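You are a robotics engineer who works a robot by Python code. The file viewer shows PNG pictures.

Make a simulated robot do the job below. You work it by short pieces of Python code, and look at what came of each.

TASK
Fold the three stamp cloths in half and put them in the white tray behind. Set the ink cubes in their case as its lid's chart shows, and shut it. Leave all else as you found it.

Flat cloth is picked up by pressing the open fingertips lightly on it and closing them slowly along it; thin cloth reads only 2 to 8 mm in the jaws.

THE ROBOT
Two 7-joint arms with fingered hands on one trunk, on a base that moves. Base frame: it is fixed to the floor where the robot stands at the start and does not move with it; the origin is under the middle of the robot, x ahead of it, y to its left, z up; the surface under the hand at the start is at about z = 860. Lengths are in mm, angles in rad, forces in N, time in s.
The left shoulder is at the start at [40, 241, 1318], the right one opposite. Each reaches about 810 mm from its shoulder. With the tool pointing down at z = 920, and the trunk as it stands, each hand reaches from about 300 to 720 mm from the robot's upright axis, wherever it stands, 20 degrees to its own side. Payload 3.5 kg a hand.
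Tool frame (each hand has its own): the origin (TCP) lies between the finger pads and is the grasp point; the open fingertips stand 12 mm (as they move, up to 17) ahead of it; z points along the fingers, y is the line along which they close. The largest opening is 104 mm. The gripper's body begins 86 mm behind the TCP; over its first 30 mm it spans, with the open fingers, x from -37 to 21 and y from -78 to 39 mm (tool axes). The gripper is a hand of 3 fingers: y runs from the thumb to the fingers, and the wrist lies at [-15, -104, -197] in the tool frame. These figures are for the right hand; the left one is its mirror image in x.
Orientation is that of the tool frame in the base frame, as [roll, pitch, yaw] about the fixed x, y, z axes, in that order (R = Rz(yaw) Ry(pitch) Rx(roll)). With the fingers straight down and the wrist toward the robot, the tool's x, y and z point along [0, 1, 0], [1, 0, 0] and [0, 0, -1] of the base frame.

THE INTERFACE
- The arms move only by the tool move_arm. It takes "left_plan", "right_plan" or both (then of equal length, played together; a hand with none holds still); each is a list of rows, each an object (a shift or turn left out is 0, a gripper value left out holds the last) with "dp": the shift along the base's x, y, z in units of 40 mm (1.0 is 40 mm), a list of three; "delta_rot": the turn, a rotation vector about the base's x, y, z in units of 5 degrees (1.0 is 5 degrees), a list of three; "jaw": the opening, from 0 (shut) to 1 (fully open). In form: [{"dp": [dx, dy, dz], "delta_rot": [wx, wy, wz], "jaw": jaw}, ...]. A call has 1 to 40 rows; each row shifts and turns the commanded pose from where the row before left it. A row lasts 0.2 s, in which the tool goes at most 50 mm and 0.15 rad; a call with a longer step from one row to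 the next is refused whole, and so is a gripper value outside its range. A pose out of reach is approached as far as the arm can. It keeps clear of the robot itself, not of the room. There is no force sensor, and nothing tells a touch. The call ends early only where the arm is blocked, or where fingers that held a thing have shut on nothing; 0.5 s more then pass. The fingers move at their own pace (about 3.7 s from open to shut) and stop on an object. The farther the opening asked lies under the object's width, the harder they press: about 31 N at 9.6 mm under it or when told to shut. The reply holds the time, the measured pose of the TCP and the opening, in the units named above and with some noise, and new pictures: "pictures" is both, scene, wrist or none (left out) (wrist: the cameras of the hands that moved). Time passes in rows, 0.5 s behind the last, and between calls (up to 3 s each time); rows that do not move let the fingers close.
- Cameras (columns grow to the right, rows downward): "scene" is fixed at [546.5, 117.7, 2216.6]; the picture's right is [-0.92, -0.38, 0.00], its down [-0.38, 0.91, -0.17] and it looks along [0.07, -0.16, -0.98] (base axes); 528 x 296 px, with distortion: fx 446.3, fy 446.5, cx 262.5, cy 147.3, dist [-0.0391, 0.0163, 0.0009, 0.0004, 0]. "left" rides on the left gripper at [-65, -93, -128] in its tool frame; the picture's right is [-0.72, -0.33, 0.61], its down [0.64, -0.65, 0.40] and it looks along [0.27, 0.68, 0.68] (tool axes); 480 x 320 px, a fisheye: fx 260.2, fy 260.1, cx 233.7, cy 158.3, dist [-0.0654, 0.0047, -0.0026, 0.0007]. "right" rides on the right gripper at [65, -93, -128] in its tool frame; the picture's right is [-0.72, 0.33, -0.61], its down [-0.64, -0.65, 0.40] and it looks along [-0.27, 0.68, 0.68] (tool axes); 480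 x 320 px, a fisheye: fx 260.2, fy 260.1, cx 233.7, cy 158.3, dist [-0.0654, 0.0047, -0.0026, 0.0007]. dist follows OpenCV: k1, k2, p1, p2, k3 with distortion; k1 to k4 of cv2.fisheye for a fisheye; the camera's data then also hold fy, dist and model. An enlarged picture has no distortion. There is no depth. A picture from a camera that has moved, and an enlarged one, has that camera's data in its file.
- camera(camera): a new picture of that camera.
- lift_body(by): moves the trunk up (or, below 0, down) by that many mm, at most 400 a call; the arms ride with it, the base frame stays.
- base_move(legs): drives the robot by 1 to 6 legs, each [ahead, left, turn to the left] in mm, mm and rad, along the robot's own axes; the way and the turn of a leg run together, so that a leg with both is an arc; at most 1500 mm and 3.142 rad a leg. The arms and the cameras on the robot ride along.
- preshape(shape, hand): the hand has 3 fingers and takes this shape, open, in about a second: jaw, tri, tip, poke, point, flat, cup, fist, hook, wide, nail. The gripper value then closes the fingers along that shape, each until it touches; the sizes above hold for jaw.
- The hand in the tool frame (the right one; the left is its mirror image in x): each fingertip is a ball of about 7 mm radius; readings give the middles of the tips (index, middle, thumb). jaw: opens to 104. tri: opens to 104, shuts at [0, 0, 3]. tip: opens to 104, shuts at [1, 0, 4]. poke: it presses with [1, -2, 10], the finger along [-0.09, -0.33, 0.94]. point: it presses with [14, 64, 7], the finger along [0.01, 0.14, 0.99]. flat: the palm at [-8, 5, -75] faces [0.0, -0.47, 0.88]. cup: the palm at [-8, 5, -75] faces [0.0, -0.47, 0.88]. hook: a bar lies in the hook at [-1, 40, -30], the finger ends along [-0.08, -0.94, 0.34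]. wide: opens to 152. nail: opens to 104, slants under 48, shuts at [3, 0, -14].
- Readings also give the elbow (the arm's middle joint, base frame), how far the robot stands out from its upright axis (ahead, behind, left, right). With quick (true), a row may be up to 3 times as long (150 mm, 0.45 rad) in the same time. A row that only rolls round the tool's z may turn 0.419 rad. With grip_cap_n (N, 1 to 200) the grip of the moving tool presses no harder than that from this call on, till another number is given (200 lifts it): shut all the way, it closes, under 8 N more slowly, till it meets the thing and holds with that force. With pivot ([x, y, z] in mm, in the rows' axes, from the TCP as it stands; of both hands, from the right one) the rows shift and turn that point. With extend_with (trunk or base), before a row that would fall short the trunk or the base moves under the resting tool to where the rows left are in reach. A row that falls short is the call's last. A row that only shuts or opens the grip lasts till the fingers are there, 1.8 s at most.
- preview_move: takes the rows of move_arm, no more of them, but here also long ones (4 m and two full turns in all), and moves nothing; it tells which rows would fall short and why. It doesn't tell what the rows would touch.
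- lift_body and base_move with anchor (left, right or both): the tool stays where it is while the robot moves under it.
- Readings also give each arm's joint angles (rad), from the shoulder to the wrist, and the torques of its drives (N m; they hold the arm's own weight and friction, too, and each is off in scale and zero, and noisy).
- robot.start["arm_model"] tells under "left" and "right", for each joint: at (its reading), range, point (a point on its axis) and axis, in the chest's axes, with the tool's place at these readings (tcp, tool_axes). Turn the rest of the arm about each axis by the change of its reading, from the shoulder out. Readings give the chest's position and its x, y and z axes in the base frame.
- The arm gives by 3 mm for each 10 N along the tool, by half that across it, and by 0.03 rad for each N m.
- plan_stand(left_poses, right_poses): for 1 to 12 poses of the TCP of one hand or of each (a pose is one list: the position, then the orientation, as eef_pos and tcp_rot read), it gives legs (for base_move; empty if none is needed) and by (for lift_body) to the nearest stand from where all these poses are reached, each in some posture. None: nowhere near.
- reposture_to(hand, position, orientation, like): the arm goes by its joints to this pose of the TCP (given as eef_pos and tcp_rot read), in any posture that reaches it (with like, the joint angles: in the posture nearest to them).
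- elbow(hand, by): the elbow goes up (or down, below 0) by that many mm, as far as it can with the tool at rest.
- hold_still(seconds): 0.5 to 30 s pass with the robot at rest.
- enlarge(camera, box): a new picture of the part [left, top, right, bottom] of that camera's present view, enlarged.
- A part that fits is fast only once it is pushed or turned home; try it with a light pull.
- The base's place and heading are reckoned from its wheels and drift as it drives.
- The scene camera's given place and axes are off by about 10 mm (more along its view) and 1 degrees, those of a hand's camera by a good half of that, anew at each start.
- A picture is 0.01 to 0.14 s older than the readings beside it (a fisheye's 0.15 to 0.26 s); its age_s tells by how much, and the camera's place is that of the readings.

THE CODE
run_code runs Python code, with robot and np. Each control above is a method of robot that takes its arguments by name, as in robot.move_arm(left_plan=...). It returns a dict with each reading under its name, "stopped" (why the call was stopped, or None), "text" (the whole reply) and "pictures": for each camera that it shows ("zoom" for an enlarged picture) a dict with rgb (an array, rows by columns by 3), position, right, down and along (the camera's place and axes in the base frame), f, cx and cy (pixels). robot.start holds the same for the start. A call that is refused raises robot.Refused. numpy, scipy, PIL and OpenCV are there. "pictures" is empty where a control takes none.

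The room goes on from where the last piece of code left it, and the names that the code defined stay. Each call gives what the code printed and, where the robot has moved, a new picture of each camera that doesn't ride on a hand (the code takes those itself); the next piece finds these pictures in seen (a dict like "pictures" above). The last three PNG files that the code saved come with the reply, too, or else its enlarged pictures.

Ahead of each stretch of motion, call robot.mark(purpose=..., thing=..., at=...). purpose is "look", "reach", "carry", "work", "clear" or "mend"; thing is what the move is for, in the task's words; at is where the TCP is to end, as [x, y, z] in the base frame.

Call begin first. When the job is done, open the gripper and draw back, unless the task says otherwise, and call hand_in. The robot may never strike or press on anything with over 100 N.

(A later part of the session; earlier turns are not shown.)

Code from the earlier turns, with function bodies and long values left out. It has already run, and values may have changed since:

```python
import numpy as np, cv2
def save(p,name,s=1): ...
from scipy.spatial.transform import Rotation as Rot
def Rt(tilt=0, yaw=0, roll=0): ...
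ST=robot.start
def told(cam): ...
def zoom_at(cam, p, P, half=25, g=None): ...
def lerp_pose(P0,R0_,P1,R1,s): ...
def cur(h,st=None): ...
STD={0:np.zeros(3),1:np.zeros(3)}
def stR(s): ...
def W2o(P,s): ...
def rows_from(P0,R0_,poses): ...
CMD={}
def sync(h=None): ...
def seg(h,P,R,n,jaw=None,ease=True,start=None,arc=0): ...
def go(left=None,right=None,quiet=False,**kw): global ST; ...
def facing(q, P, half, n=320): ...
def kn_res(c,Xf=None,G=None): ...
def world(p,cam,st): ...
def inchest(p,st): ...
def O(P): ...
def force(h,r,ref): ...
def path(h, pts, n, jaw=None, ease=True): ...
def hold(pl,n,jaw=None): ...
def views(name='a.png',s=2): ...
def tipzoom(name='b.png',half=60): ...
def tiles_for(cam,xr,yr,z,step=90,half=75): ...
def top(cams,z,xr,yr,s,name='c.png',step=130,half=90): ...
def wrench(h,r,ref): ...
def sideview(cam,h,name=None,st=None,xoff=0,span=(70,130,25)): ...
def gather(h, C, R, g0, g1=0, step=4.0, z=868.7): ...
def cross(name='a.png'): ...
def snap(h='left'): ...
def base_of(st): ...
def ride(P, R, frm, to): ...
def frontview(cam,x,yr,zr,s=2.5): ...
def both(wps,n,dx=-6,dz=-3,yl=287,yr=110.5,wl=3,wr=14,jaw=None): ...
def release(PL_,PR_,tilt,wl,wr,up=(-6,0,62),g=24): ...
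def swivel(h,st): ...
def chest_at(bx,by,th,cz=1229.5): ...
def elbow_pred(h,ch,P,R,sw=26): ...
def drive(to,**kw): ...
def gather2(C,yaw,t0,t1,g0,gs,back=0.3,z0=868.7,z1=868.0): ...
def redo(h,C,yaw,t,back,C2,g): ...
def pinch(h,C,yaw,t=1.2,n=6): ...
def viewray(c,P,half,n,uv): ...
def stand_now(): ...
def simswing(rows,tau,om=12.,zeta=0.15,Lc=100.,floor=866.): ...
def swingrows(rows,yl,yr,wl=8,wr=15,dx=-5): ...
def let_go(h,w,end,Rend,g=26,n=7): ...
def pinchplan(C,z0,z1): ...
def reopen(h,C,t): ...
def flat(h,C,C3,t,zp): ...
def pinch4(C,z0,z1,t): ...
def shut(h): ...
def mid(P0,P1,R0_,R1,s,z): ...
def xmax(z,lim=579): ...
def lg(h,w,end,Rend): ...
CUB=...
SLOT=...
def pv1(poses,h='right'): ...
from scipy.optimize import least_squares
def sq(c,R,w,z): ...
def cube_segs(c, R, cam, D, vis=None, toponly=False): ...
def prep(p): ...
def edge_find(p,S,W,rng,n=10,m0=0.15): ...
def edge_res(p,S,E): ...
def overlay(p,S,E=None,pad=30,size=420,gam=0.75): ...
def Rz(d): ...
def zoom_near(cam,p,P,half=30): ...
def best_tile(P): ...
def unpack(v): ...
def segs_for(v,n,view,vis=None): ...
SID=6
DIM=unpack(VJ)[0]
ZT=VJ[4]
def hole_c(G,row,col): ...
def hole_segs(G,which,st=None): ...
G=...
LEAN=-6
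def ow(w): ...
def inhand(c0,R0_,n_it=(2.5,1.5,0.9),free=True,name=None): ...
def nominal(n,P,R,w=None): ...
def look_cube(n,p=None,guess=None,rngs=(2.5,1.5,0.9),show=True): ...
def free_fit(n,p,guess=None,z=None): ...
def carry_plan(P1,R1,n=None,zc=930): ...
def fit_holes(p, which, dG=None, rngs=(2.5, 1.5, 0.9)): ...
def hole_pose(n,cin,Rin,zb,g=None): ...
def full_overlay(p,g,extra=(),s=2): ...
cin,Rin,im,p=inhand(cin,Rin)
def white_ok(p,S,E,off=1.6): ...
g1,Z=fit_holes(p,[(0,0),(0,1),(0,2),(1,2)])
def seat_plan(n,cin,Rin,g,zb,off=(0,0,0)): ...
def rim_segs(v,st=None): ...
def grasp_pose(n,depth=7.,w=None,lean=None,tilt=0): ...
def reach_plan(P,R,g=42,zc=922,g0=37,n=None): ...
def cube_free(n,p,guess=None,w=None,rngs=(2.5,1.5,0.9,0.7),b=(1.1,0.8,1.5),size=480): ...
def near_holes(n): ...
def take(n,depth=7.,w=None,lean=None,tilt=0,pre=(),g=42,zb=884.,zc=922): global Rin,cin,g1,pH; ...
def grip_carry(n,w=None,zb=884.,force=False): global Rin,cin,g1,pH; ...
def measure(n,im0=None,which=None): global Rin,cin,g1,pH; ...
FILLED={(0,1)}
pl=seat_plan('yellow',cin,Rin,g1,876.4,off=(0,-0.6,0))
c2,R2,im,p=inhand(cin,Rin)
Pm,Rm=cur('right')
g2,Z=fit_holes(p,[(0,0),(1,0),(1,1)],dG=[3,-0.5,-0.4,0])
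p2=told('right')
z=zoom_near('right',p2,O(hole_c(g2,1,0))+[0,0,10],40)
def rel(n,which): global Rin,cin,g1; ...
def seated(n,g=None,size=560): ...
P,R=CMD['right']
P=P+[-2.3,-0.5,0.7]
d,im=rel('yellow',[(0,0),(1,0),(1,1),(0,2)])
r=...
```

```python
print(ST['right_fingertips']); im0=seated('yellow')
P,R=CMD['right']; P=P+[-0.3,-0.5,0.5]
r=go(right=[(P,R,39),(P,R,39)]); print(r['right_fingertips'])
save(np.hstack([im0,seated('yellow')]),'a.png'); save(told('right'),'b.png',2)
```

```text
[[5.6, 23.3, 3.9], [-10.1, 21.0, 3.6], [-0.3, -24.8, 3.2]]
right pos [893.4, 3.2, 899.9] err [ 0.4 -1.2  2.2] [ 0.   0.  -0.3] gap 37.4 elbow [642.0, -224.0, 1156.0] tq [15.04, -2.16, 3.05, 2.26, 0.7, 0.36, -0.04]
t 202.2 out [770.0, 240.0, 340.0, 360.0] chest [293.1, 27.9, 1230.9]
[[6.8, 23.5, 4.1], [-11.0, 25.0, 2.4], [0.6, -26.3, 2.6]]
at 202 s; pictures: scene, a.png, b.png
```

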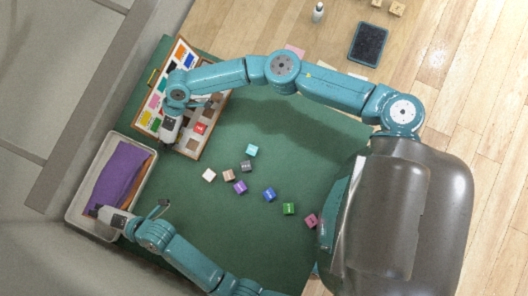

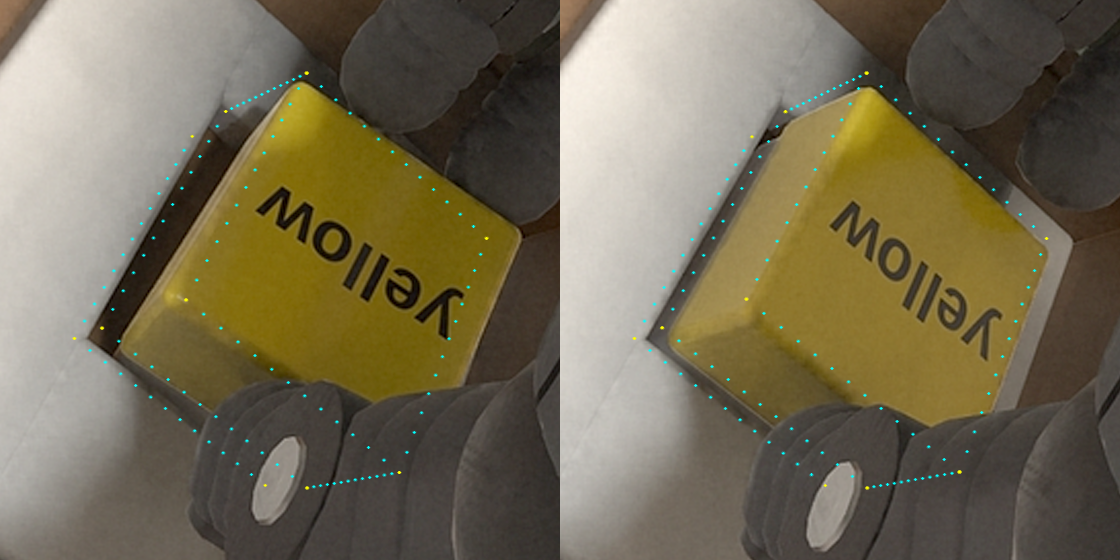

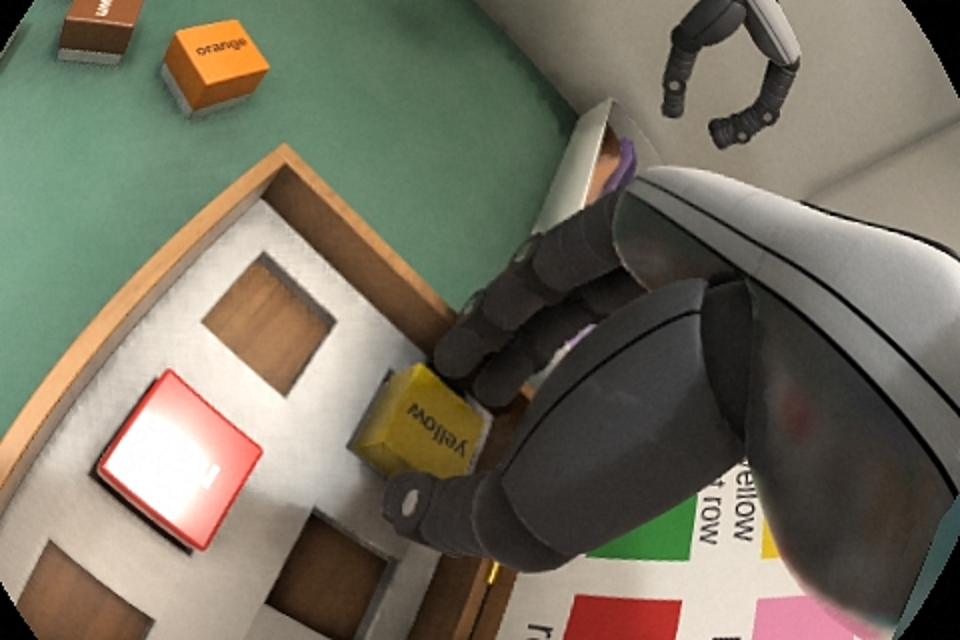

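```python
FILLED.add((1,0))
def near_holes(n):
    r_,c=SLOT[n]; return [(a,b) for a in (0,1) for b in range(5) if (abs(b-c)<=1 or b==c+2 and a==0) and (a,b) not in FILLED and not(a==1 and r_==0 and b<=c)]
take('orange',depth=5.0,zb=885.)
```

```text
right pos [747.5, 69.2, 882.4] err [-0.3 -0.8  1.2] [ 0.1 -0.1  0.1] gap 41.9 elbow [640.0, -279.0, 1186.0] tq [13.54, -0.56, 4.56, 1.18, -0.11, 0.85, -0.05]
t 204.8 out [770.0, 240.0, 340.0, 420.0] chest [293.6, 28.3, 1230.1]
orange seen off by [ 0.3  0.7  0.3 -2.8] inliers 73 of 77
gap 29.9 [[6.2, 22.7, 4.3], [-10.9, 22.3, 2.6], [-0.3, -21.0, 3.5]]
right pos [886.4, -218.5, 912.2] err [-0.6 -0.3  0.9] [ 0.   0.1 -0. ] gap 28.6 elbow [607.0, -353.0, 1172.0] tq [14.39, 1.0, 3.46, 1.16, 0.47, 0.03, -0.01]
t 210.4 out [770.0, 240.0, 340.0, 500.0] chest [293.4, 28.2, 1230.9]
in hand: shift [-1.   0.2 -2.5] turn [ 0.8 -1.1 -0.5] inliers 73 of 78 top [ 890.3 -216.9  912.8] tilt [-1.   0.9]
cin [-3.9  1.7 -0.2]
holes shift [ 2.17 -0.14 -0.13  0.19] inliers 63 [((0, 3), 20), ((0, 4), 20), ((1, 3), 11), ((1, 4), 14)]
cube bottom [ 890.7 -217.2  889.5] hole [ 890.9 -218.2  873.2] yaw 88.8 88.6
at 210 s; pictures: scene, a.png, b.png
```

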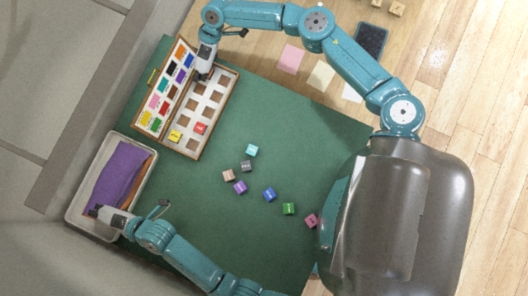

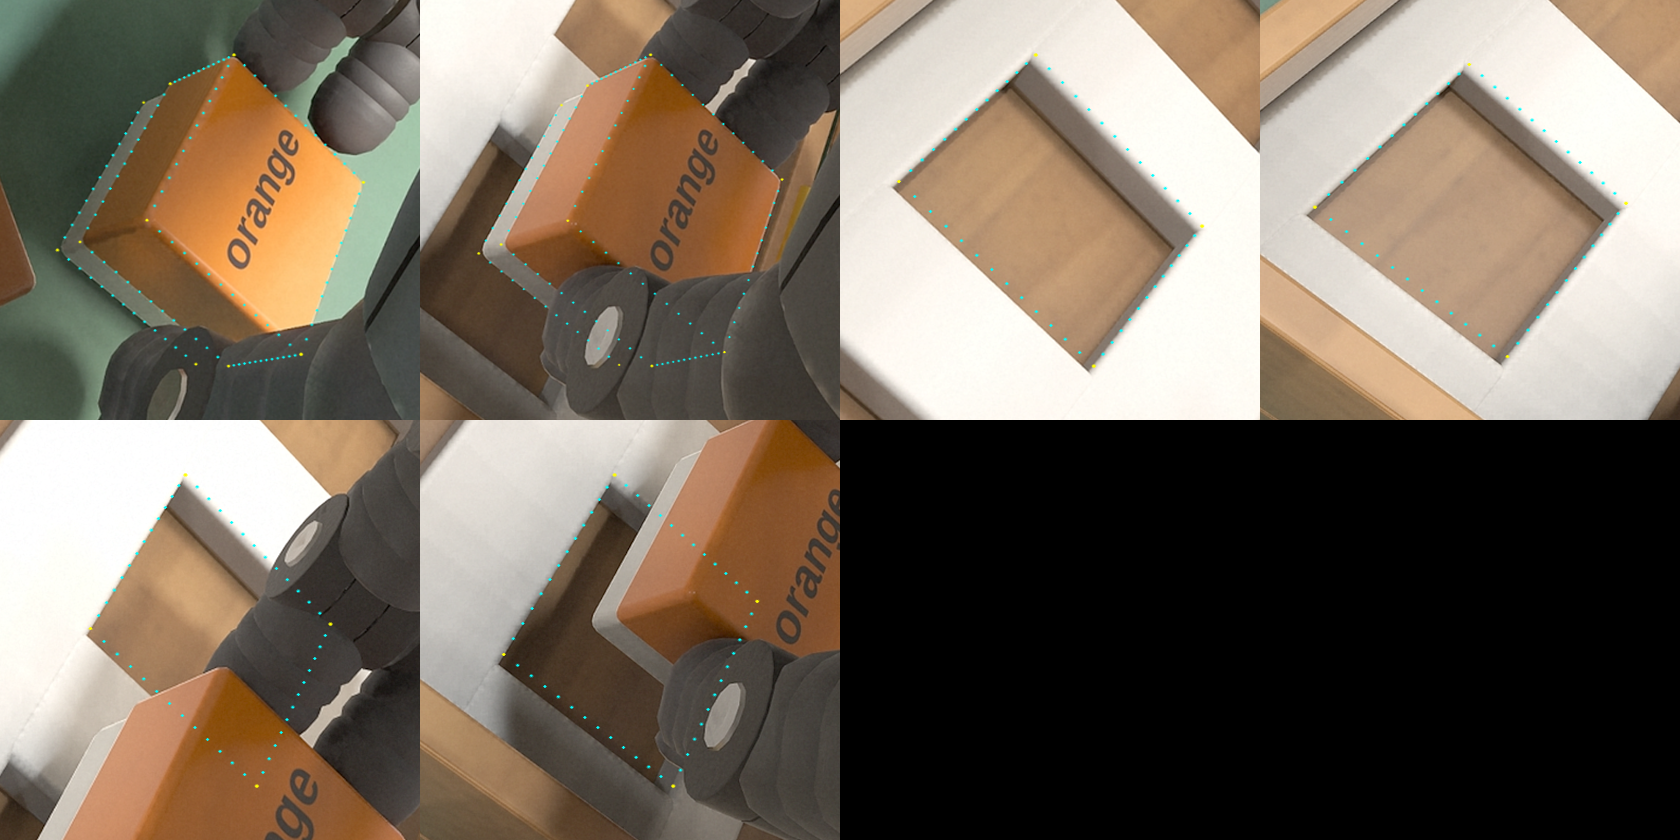

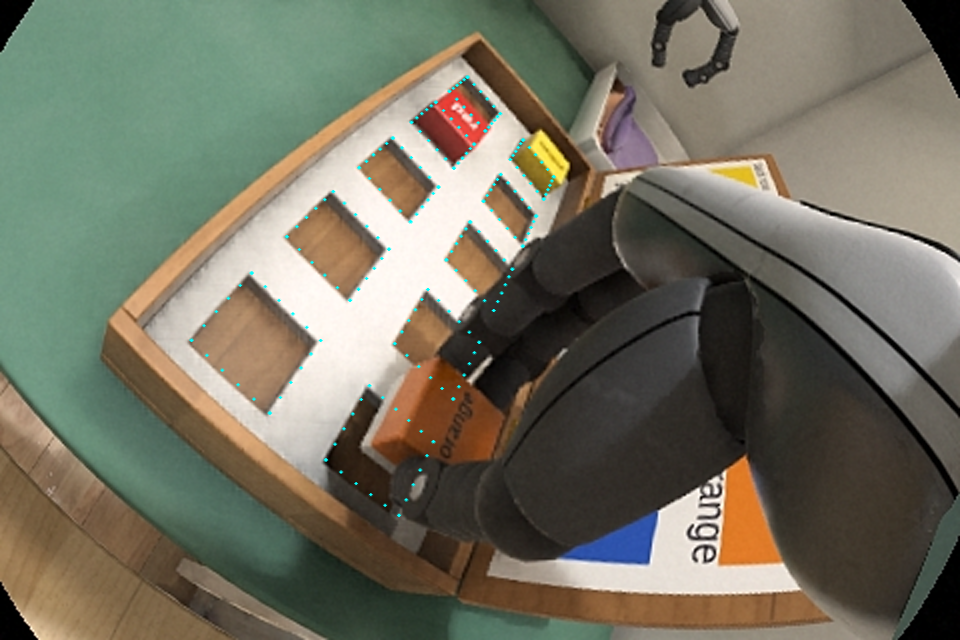

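```python
def fit_holes(p,which,dG=None,rngs=(4,3,2,1.2,0.9)):
    Z={h:zoom_near('right',p,O(hole_c(G,*h)),30) for h in which}; v=np.zeros(4) if dG is None else np.array(dG,float); c0=np.mean([hole_c(G,*h) for h in which],0)
    def Gv(v):
        g=G.copy(); g[:2]=(c0+Rz(v[3])@(np.r_[G[:2],G[6]]-c0))[:2]+v[:2]; g[6]+=v[2]; g[2]+=v[3]; return g
    for rng in rngs:
        ob=[]
        for h in which:
            S=hole_segs(Gv(v),[h],STD[SID]); ob.append((h,white_ok(Z[h],S,edge_find(Z[h],S,[1]*4,rng))))
        s=least_squares(lambda v:np.r_[np.concatenate([edge_res(Z[h],hole_segs(Gv(v),[h],STD[SID]),E) for h,E in ob]),v*[0.03,0.03,0.1,0.2]],v,loss='cauchy',f_scale=max(0.2,rng*0.25)); v=s.x
    print('holes shift',v.round(2),'inliers',int((abs(s.fun[:-4])<0.25).sum()),[(h,len(E)) for h,E in ob])
    return Gv(v),Z
measure('orange')
```

```text
in hand: shift [ 0.1 -0.  -0.1] turn [ 0.2 -0.1  0.1] inliers 73 of 79 top [ 890.2 -216.9  912.9] tilt [-1.1  1.1]
cin [-3.8  1.7 -0.3]
holes shift [ 2.07 -1.86  0.06  0.22] inliers 110 [((0, 3), 40), ((0, 4), 40), ((1, 3), 19), ((1, 4), 14)]
cube bottom [ 890.7 -217.3  889.6] hole [ 890.8 -219.9  873.4] yaw 88.7 88.6
at 210 s; pictures: a.png, b.png
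```

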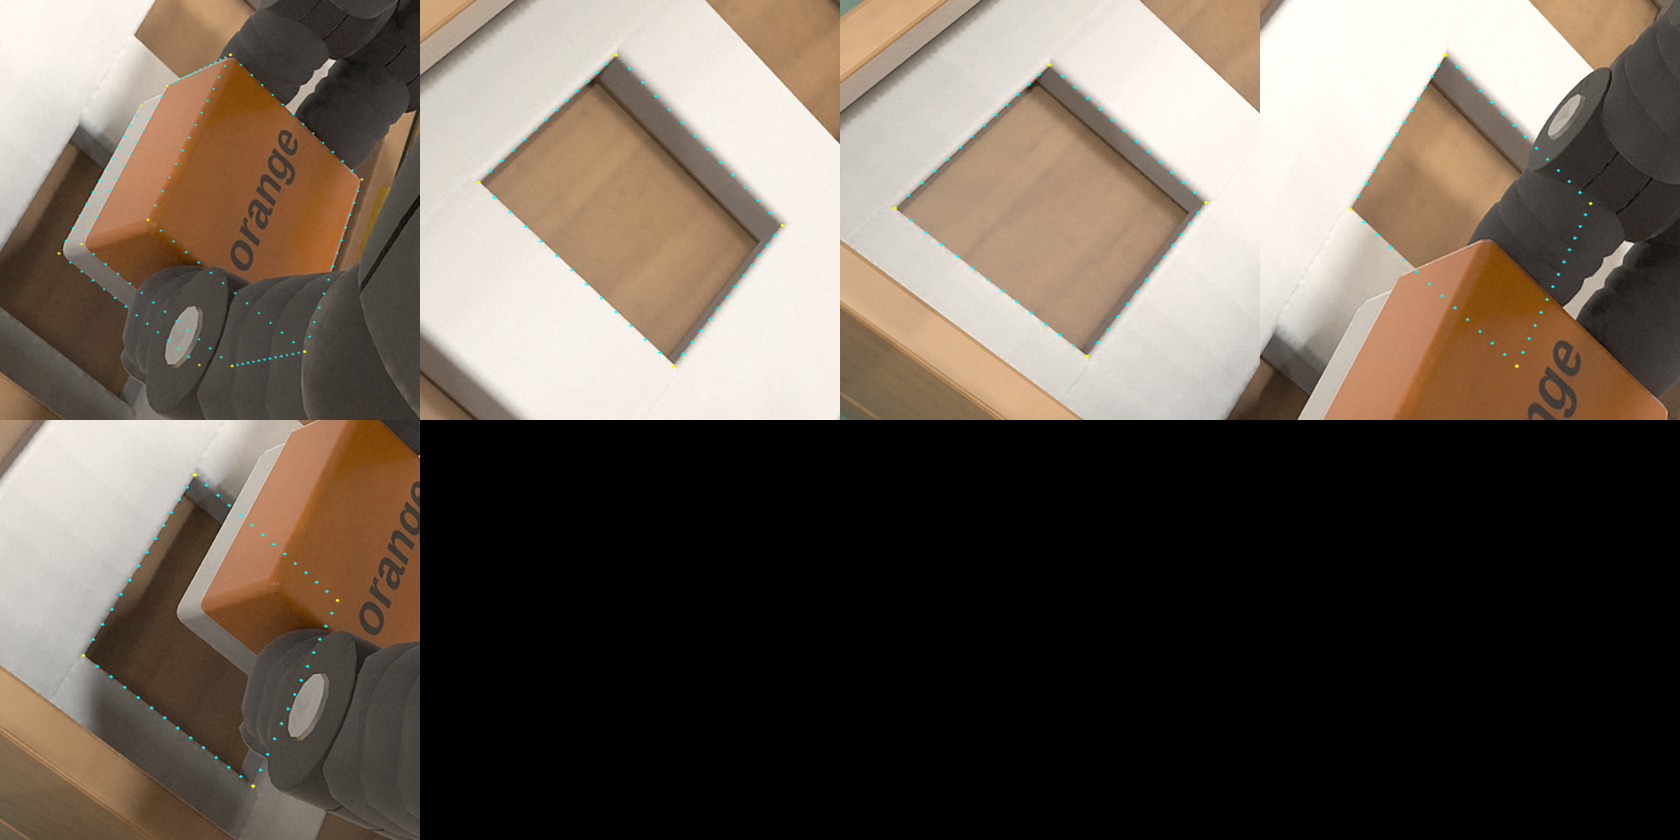

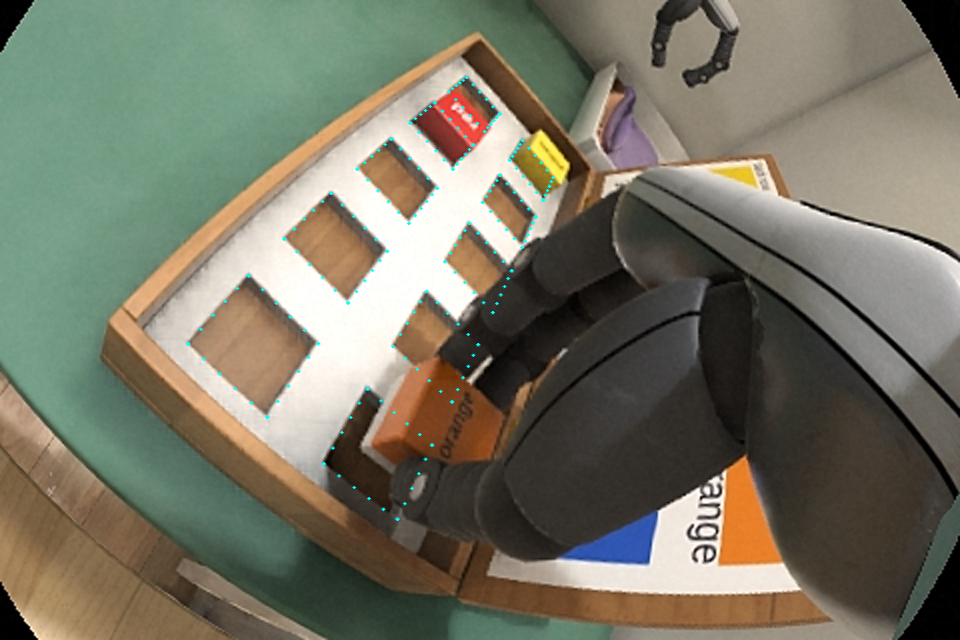

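```python
robot.mark(purpose='carry',thing='orange ink cube',at=[887.,-221.,900.])
pl=seat_plan('orange',cin,Rin,g1,878.0,off=(-0.9,0.5,0)); P,R,_=pl[-1]
r=go(right=pl)
d,im=rel('orange',near_holes('orange'))
if np.abs(d[:2]).max()<1.35:
    robot.mark(purpose='clear',thing='orange ink cube',at=[float(v) for v in P+[0,0,25]])
    r=go(right=[(P,R,40),(P,R,40)]); print(r['right_fingertips'])
save(np.hstack([im,seated('orange')]),'a.png')
```

```text
move by [ -0.3  -2.5 -11.5] [ 1.1  1.1 -0.1]
right pos [886.4, -220.8, 901.1] err [-0.3 -0.1  1.3] [ 0.  -0.   0.1] gap 28.6 elbow [611.0, -344.0, 1164.0] tq [13.9, 1.44, 3.36, 0.41, 0.54, -0.02, -0.12]
t 211.7 out [770.0, 240.0, 340.0, 500.0] chest [293.4, 28.3, 1230.9]
in hand: shift [ 0.2 -0.1  0.2] turn [ 0.2 -0.   0.5] inliers 72 of 77 top [ 890.1 -219.3  901.6] tilt [-0.1  0.1]
holes shift [ 1.86 -0.42  1.1   0.14] inliers 109 [((0, 3), 40), ((0, 4), 40), ((1, 3), 20), ((1, 4), 10)]
bottom minus hole [-0.5 -0.8  3.9] yaw -0.3
right pos [886.3, -220.7, 900.8] err [-0.4  0.   1. ] [ 0.  -0.   0.1] gap 39.8 elbow [611.0, -344.0, 1164.0] tq [14.88, 2.77, 3.11, 0.37, 0.37, -0.15, -0.05]
t 213.3 out [770.0, 240.0, 340.0, 500.0] chest [293.4, 28.4, 1230.9]
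[[6.0, 26.2, 3.7], [-10.8, 28.7, 3.8], [0.3, -27.2, 3.5]]
at 213 s; pictures: scene, a.png
```

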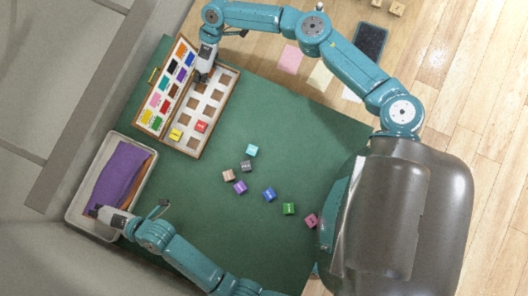

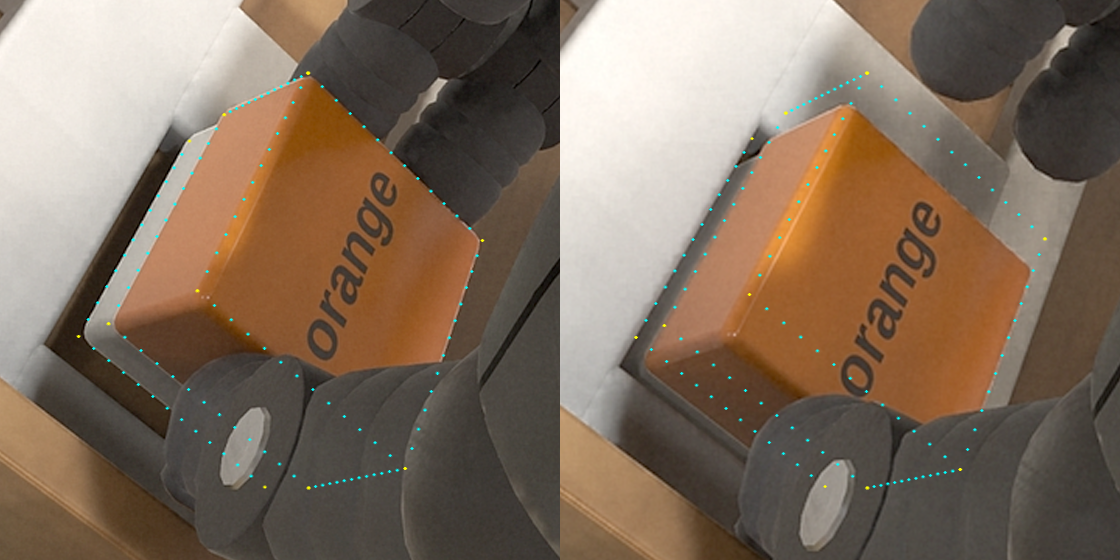

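```python
FILLED.add((1,4))
def refit_scene(which,rngs=(6,4,2.5,1.5,1.0)):
    global G
    pS=told('scene'); Z={h:world(zoom_at('scene',pS,hole_c(G,*h),40),'scene',0) for h in which}; v=G[:3].copy()
    for rng in rngs:
        ob=[]
        for h in which:
            S=hole_segs(np.r_[v,G[3:]],[h]); ob.append((h,white_ok(Z[h],S,edge_find(Z[h],S,[1]*4,rng))))
        s=least_squares(lambda v:np.concatenate([edge_res(Z[h],hole_segs(np.r_[v,G[3:]],[h]),E) for h,E in ob]),v,loss='cauchy',f_scale=max(0.2,rng*0.25)); v=s.x
    print('case',v.round(2),'moved',(v-G[:3]).round(2),'from start',(v-G0[:3]).round(2),[(h,len(E)) for h,E in ob],np.median(abs(s.fun)).round(2)); G=np.r_[v,G[3:]]
G0=G.copy()
refit_scene([(0,0),(1,1),(0,2),(1,2),(0,3)])
p=told('right'); g1,Z=fit_holes(p,[(0,3),(0,4),(1,3),(0,2)],dG=[1.8,-0.4,1,0])
save(np.hstack([seated('orange'),cv2.resize(full_overlay(p,g1),(840,560))]),'a.png')
```

```text
numpy/_core/fromnumeric.py:3860: RuntimeWarning: Mean of empty slice.
  return _methods._mean(a, axis=axis, dtype=dtype,
numpy/_core/_methods.py:144: RuntimeWarning: invalid value encountered in scalar divide
  ret = ret.dtype.type(ret / rcount)
case [ 1.22945e+03  9.14939e+03 -2.27000e+00] moved [3.6874e+02 9.2627e+03 1.0000e-02] from start [3.6874e+02 9.2627e+03 1.0000e-02] [((0, 0), 0), ((1, 1), 0), ((0, 2), 0), ((1, 2), 0), ((0, 3), 0)] nan
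holes shift [-0.  0.  0.  0.] inliers 0 [((0, 3), 0), ((0, 4), 0), ((1, 3), 0), ((0, 2), 0)]
at 214 s; pictures: a.png
```

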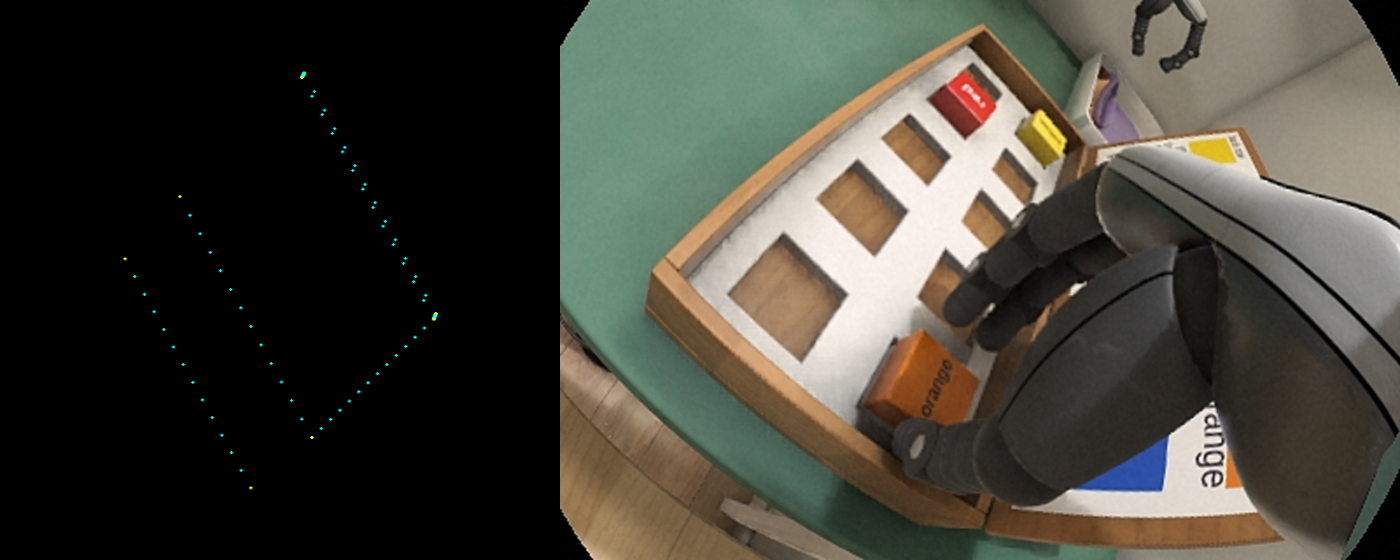

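```python
G=G0.copy()
def refit_scene(which,d0=(0,0,0),rngs=(4,3,2.5,1.5,1.0)):
    global G
    pS=told('scene'); Z={h:world(zoom_at('scene',pS,hole_c(G,*h),40),'scene',0) for h in which}; v0=G[:3]+np.array(d0); v=v0.copy()
    for rng in rngs:
        ob=[]
        for h in which:
            S=hole_segs(np.r_[v,G[3:]],[h]); ob.append((h,white_ok(Z[h],S,edge_find(Z[h],S,[1]*4,rng))))
        s=least_squares(lambda v:np.r_[np.concatenate([edge_res(Z[h],hole_segs(np.r_[v,G[3:]],[h]),E) for h,E in ob]),(v-v0)*0.02],v,loss='cauchy',f_scale=max(0.2,rng*0.25)); v=s.x
    print('case',v.round(2),'moved',(v-G[:3]).round(2),'from start',(v-G0[:3]).round(2),[(h,len(E)) for h,E in ob],np.median(abs(s.fun)).round(2))
    if sum(len(E) for h,E in ob)>20*len(which): G=np.r_[v,G[3:]]
    return np.hstack([overlay(Z[h],hole_segs(G,[h]),size=280) for h in which])
ims=refit_scene([(0,0),(1,1),(0,2),(1,2),(0,3)],d0=(0,-4,0))
p=told('right'); g1,Z=fit_holes(p,[(0,3),(0,4),(1,3),(0,2)],dG=[1.8,-0.4,1,0])
save(np.vstack([np.hstack([seated('orange'),cv2.resize(full_overlay(p,g1),(840,560))]),ims]),'a.png')
```

```text
case [ 860.77 -121.47   -2.14] moved [ 0.07 -8.15  0.14] from start [ 0.07 -8.15  0.14] [((0, 0), 40), ((1, 1), 40), ((0, 2), 40), ((1, 2), 40), ((0, 3), 40)] 0.01
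holes shift [ 0.88  1.21  1.69 -0.  ] inliers 130 [((0, 3), 40), ((0, 4), 40), ((1, 3), 25), ((0, 2), 40)]
at 214 s; pictures: a.png
```

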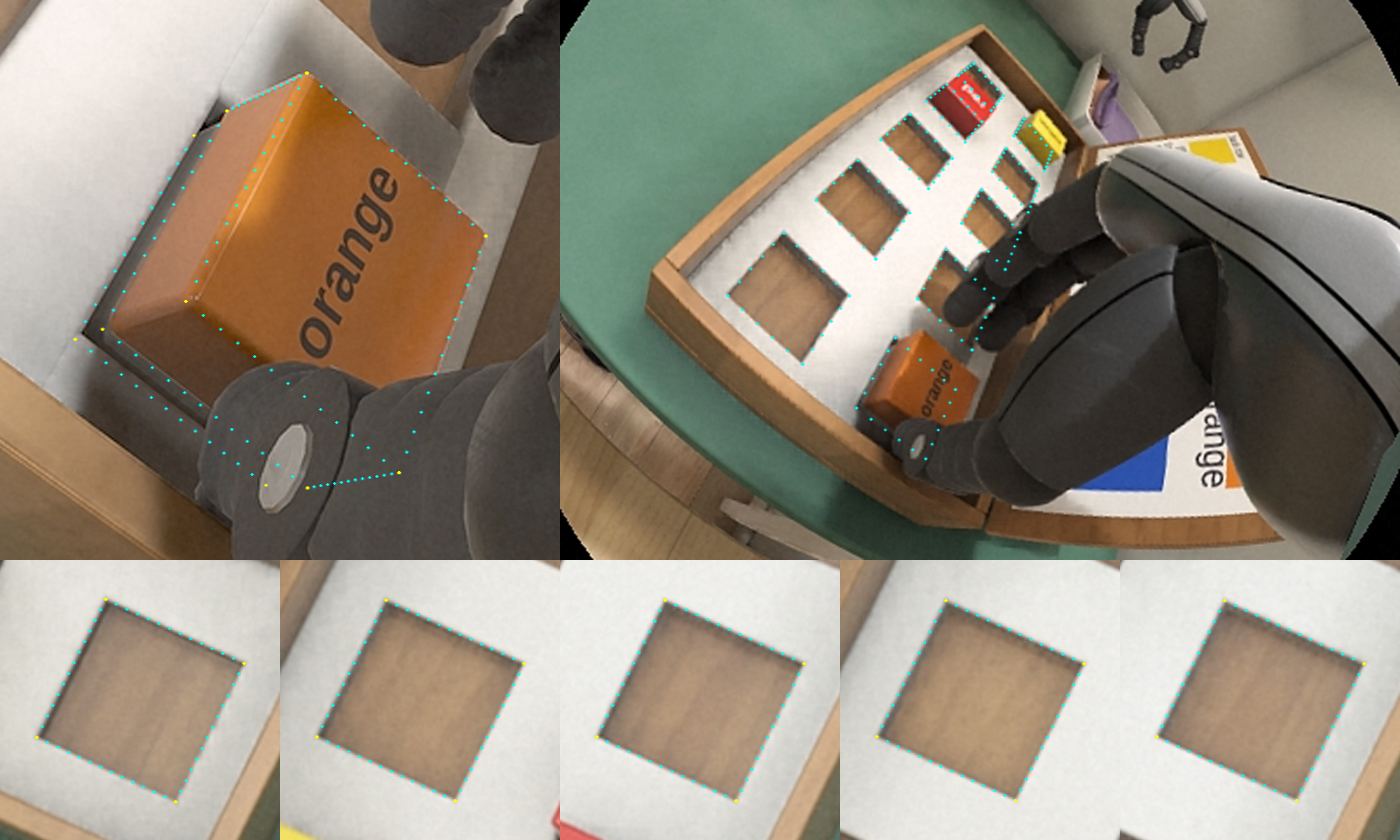

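```python
def case_pt(a,b,z,g=None):
    g=G if g is None else g
    return np.r_[g[:2],z]+Rz(g[2])@np.array([a,b,0])
zc_=zoom_near('right',p,O(case_pt(-55,-140,885,g1)),45); zl=zoom_near('right',p,O(case_pt(-55,140,885,g1)),45)
def rimsegs(v,side):
    a,b,t,z=v; dz=g1[6]-G[6]; f_=lambda a,b,z:O(case_pt(a,b,z+dz,g1))
    return [(f_(-a,side*b,z),f_(-a+45,side*b,z)),(f_(-a-t,side*(b+t),z),f_(-a+45,side*(b+t),z)),(f_(-a,side*b,z),f_(-a,side*(b-45),z)),(f_(-a-t,side*(b+t),z),f_(-a-t,side*(b-45),z)),(f_(-a,side*b,G[6]),f_(-a+45,side*b,G[6])),(f_(-a,side*b,G[6]),f_(-a,side*(b-45),G[6]))]
save(np.vstack([np.hstack([overlay(q,rimsegs([60,144,6,z],sd),size=500) for z in (893,897,901)]) for q,sd in ((zc_,-1),(zl,1))]),'a.png')
```

```text
at 214 s; pictures: a.png
```

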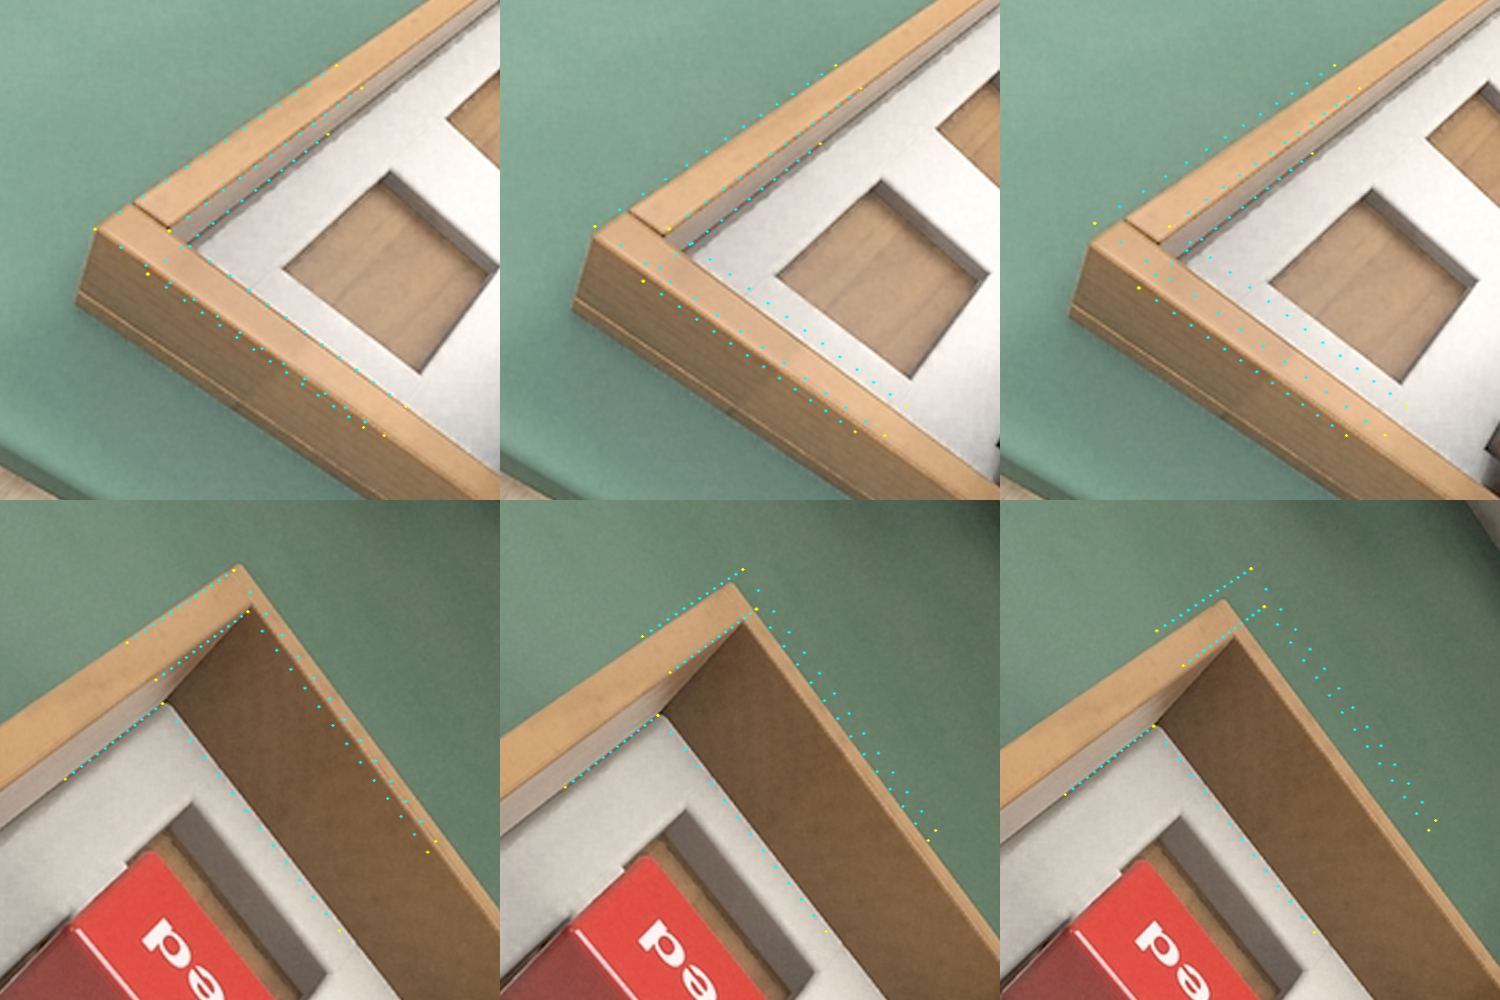

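```python
take('black',depth=6.0,zb=885.,zc=926)
```

```text
right pos [657.5, 1.9, 881.2] err [-0.5 -0.1  1. ] [ 0.1  0.  -0. ] gap 42.1 elbow [612.0, -327.0, 1139.0] tq [9.7, -0.42, 3.73, 2.54, -0.53, 0.0, -0.03]
t 217.6 out [770.0, 240.0, 340.0, 460.0] chest [293.6, 28.3, 1230.0]
black seen off by [ 0.2 -0.5  0.4 -1.5] inliers 86 of 89
gap 30.4 [[5.5, 22.2, 4.4], [-10.6, 22.5, 3.4], [-0.1, -20.0, 3.2]]
right pos [888.8, -170.2, 909.3] err [-0.3  0.   0.9] [ 0.1 -0.   0. ] gap 30.2 elbow [616.0, -337.0, 1171.0] tq [14.89, 0.77, 3.65, 0.77, 0.42, 0.01, -0.05]
t 223.2 out [770.0, 240.0, 340.0, 470.0] chest [293.6, 28.3, 1230.4]
in hand: shift [-0.6  1.1 -1. ] turn [ 0.8 -1.6 -0.5] inliers 82 of 86 top [ 892.2 -167.7  911.3] tilt [-1.6  0.7]
cin [-3.6  2.6 -1.6]
holes shift [1.11 1.12 1.35 0.35] inliers 156 [((0, 2), 40), ((0, 3), 40), ((0, 4), 40), ((1, 2), 21), ((1, 3), 16)]
cube bottom [ 892.9 -167.9  888. ] hole [ 891.7 -168.9  874.7] yaw 88.9 88.9
at 223 s; pictures: scene, a.png, b.png
```

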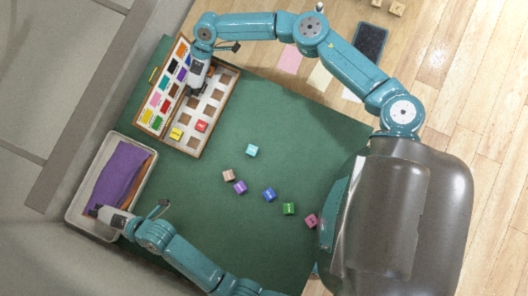

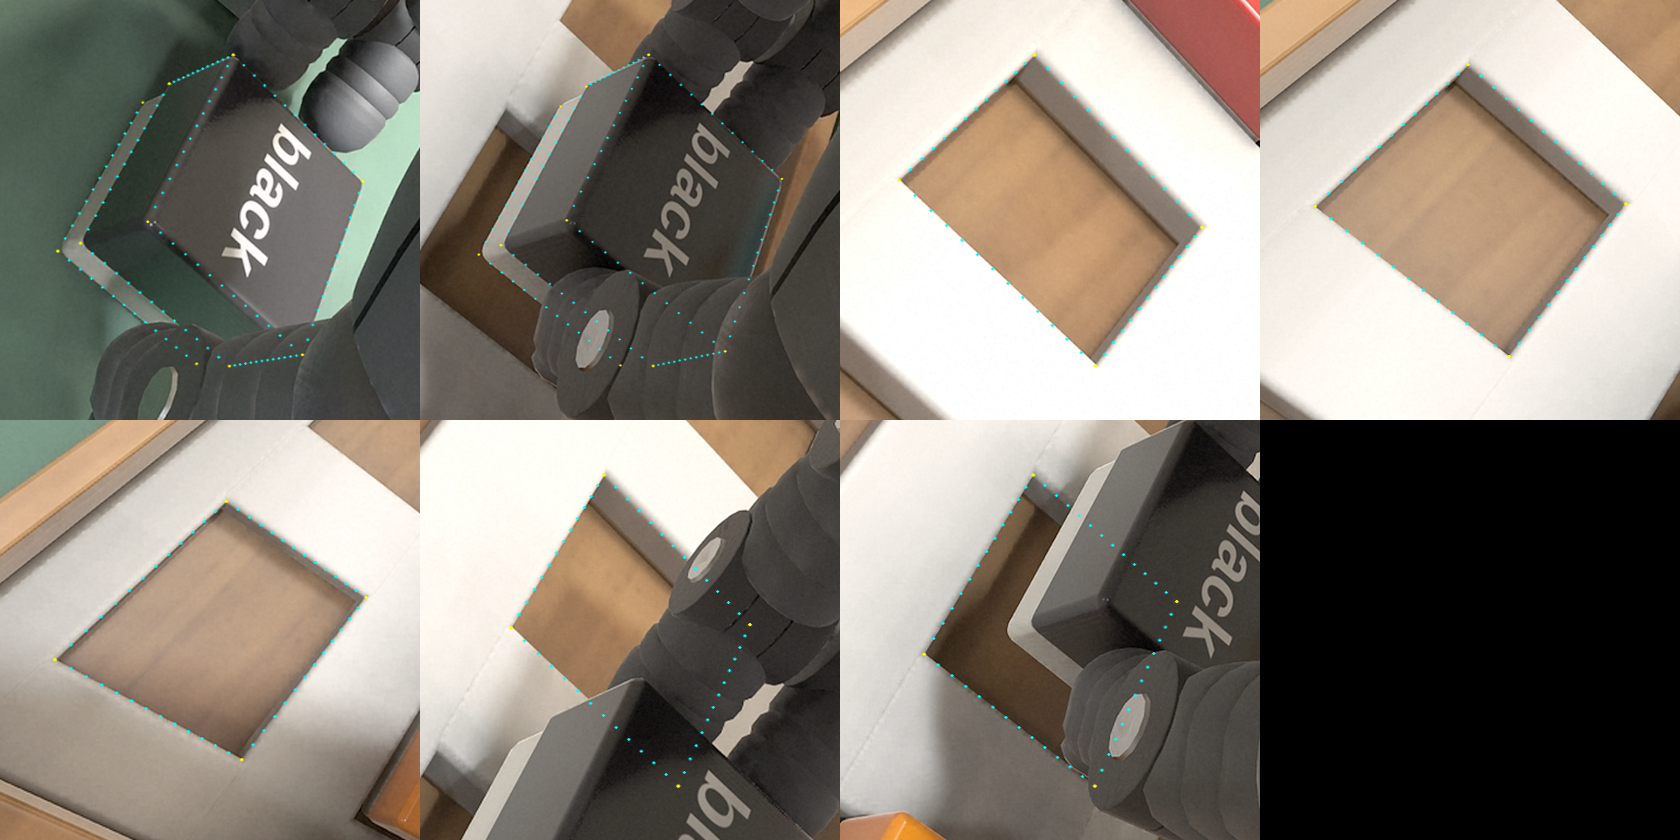

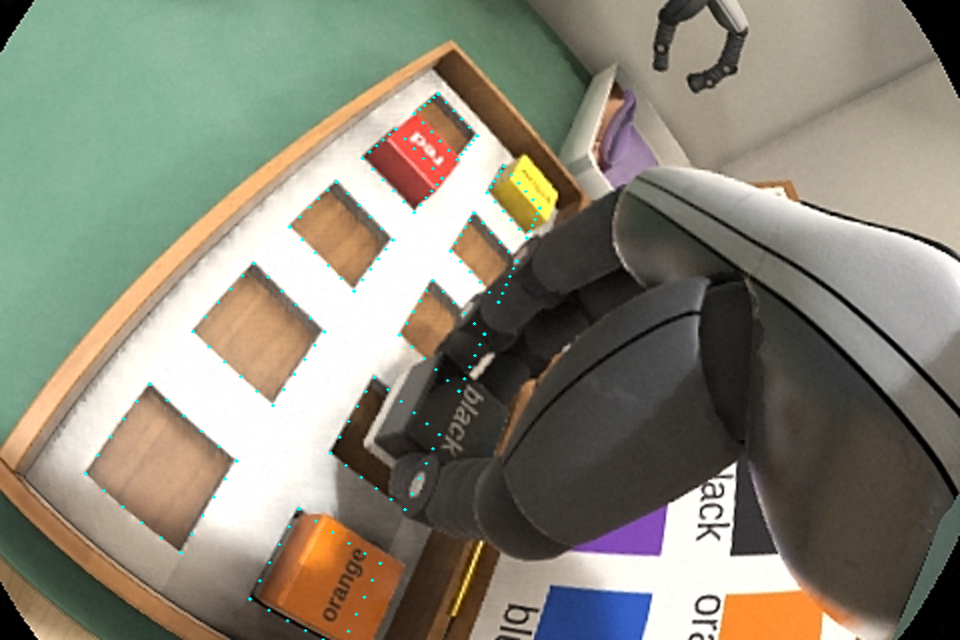

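```python
def put(n,zb=867.0,g=36,off=(-0.4,0,0)):
    which=near_holes(n); pl=seat_plan(n,cin,Rin,g1,zb,off=off); P,R,_=pl[-1]
    r=go(right=pl); d,im=rel(n,which)
    if d[2]>-3 or np.abs(d[:2]).max()>2.6: save(im,'c.png'); print('NOT seated'); return False
    robot.mark(purpose='clear',thing=n+' ink cube',at=[float(v) for v in P+[0,0,25]])
    r=go(right=[(P,R,g),(P,R,g)],quiet=True); print('opened',r['right_finger_gap'])
    save(np.hstack([im,seated(n)]),'c.png'); FILLED.add(SLOT[n]); return r['right_finger_gap']>34
if put('black'): take('teal',depth=6.0,zb=885.)
```

```text
move by [ -1.   -1.2 -19.6] [ 0.7  1.6 -0.1]
right pos [887.2, -171.8, 889.5] err [-0.9 -0.4  0.7] [0.1 0.2 0.1] gap 30.2 elbow [619.0, -324.0, 1158.0] tq [15.05, 0.91, 3.52, 0.92, 0.48, 0.04, -0.09]
t 224.6 out [770.0, 240.0, 340.0, 470.0] chest [293.5, 28.3, 1230.4]
in hand: shift [0.  0.4 0.1] turn [ 0.2 -1.6  0.3] inliers 77 of 81 top [ 890.7 -168.9  891.3] tilt [-1.4  0.2]
holes shift [0.8  0.9  0.79 0.04] inliers 143 [((0, 2), 40), ((0, 3), 40), ((0, 4), 40), ((1, 2), 15), ((1, 3), 10)]
bottom minus hole [-0.1  0.3 -6.1] yaw 0.0
opened 35.1
right pos [659.8, -51.7, 881.2] err [-0.8 -0.6  1. ] [-0.1 -0.1  0.1] gap 41.9 elbow [578.0, -401.0, 1190.0] tq [9.16, -0.04, 4.32, 1.48, 0.11, 0.77, -0.11]
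t 229.5 out [770.0, 240.0, 340.0, 540.0] chest [293.4, 28.2, 1230.4]
teal seen off by [ 0.2  0.1  0.5 -1.7] inliers 78 of 78
gap 29.4 [[6.5, 22.3, 3.8], [-11.1, 22.7, 4.2], [0.1, -20.5, 2.5]]
right pos [888.2, -114.4, 909.3] err [-1.2 -0.2  0.9] [-0.1  0.2  0.2] gap 29.4 elbow [626.0, -315.0, 1171.0] tq [15.35, 0.78, 4.0, 0.9, 0.38, 0.28, -0.03]
t 234.4 out [770.0, 240.0, 340.0, 450.0] chest [293.8, 28.4, 1229.6]
in hand: shift [ 0.3  0.5 -2.2] turn [ 2.2 -3.  -0. ] inliers 80 of 83 top [ 891.8 -112.5  912.4] tilt [-2.8  2.4]
cin [-3.8  2.  -2.7]
holes shift [ 2.53  0.9  -1.19  0.  ] inliers 147 [((0, 2), 40), ((0, 3), 40), ((0, 4), 40), ((1, 1), 20), ((1, 2), 11)]
cube bottom [ 892.9 -113.5  889.1] hole [ 894.5 -113.2  872.1] yaw 88.5 88.5
at 234 s; pictures: scene, c.png, a.png, b.png
```

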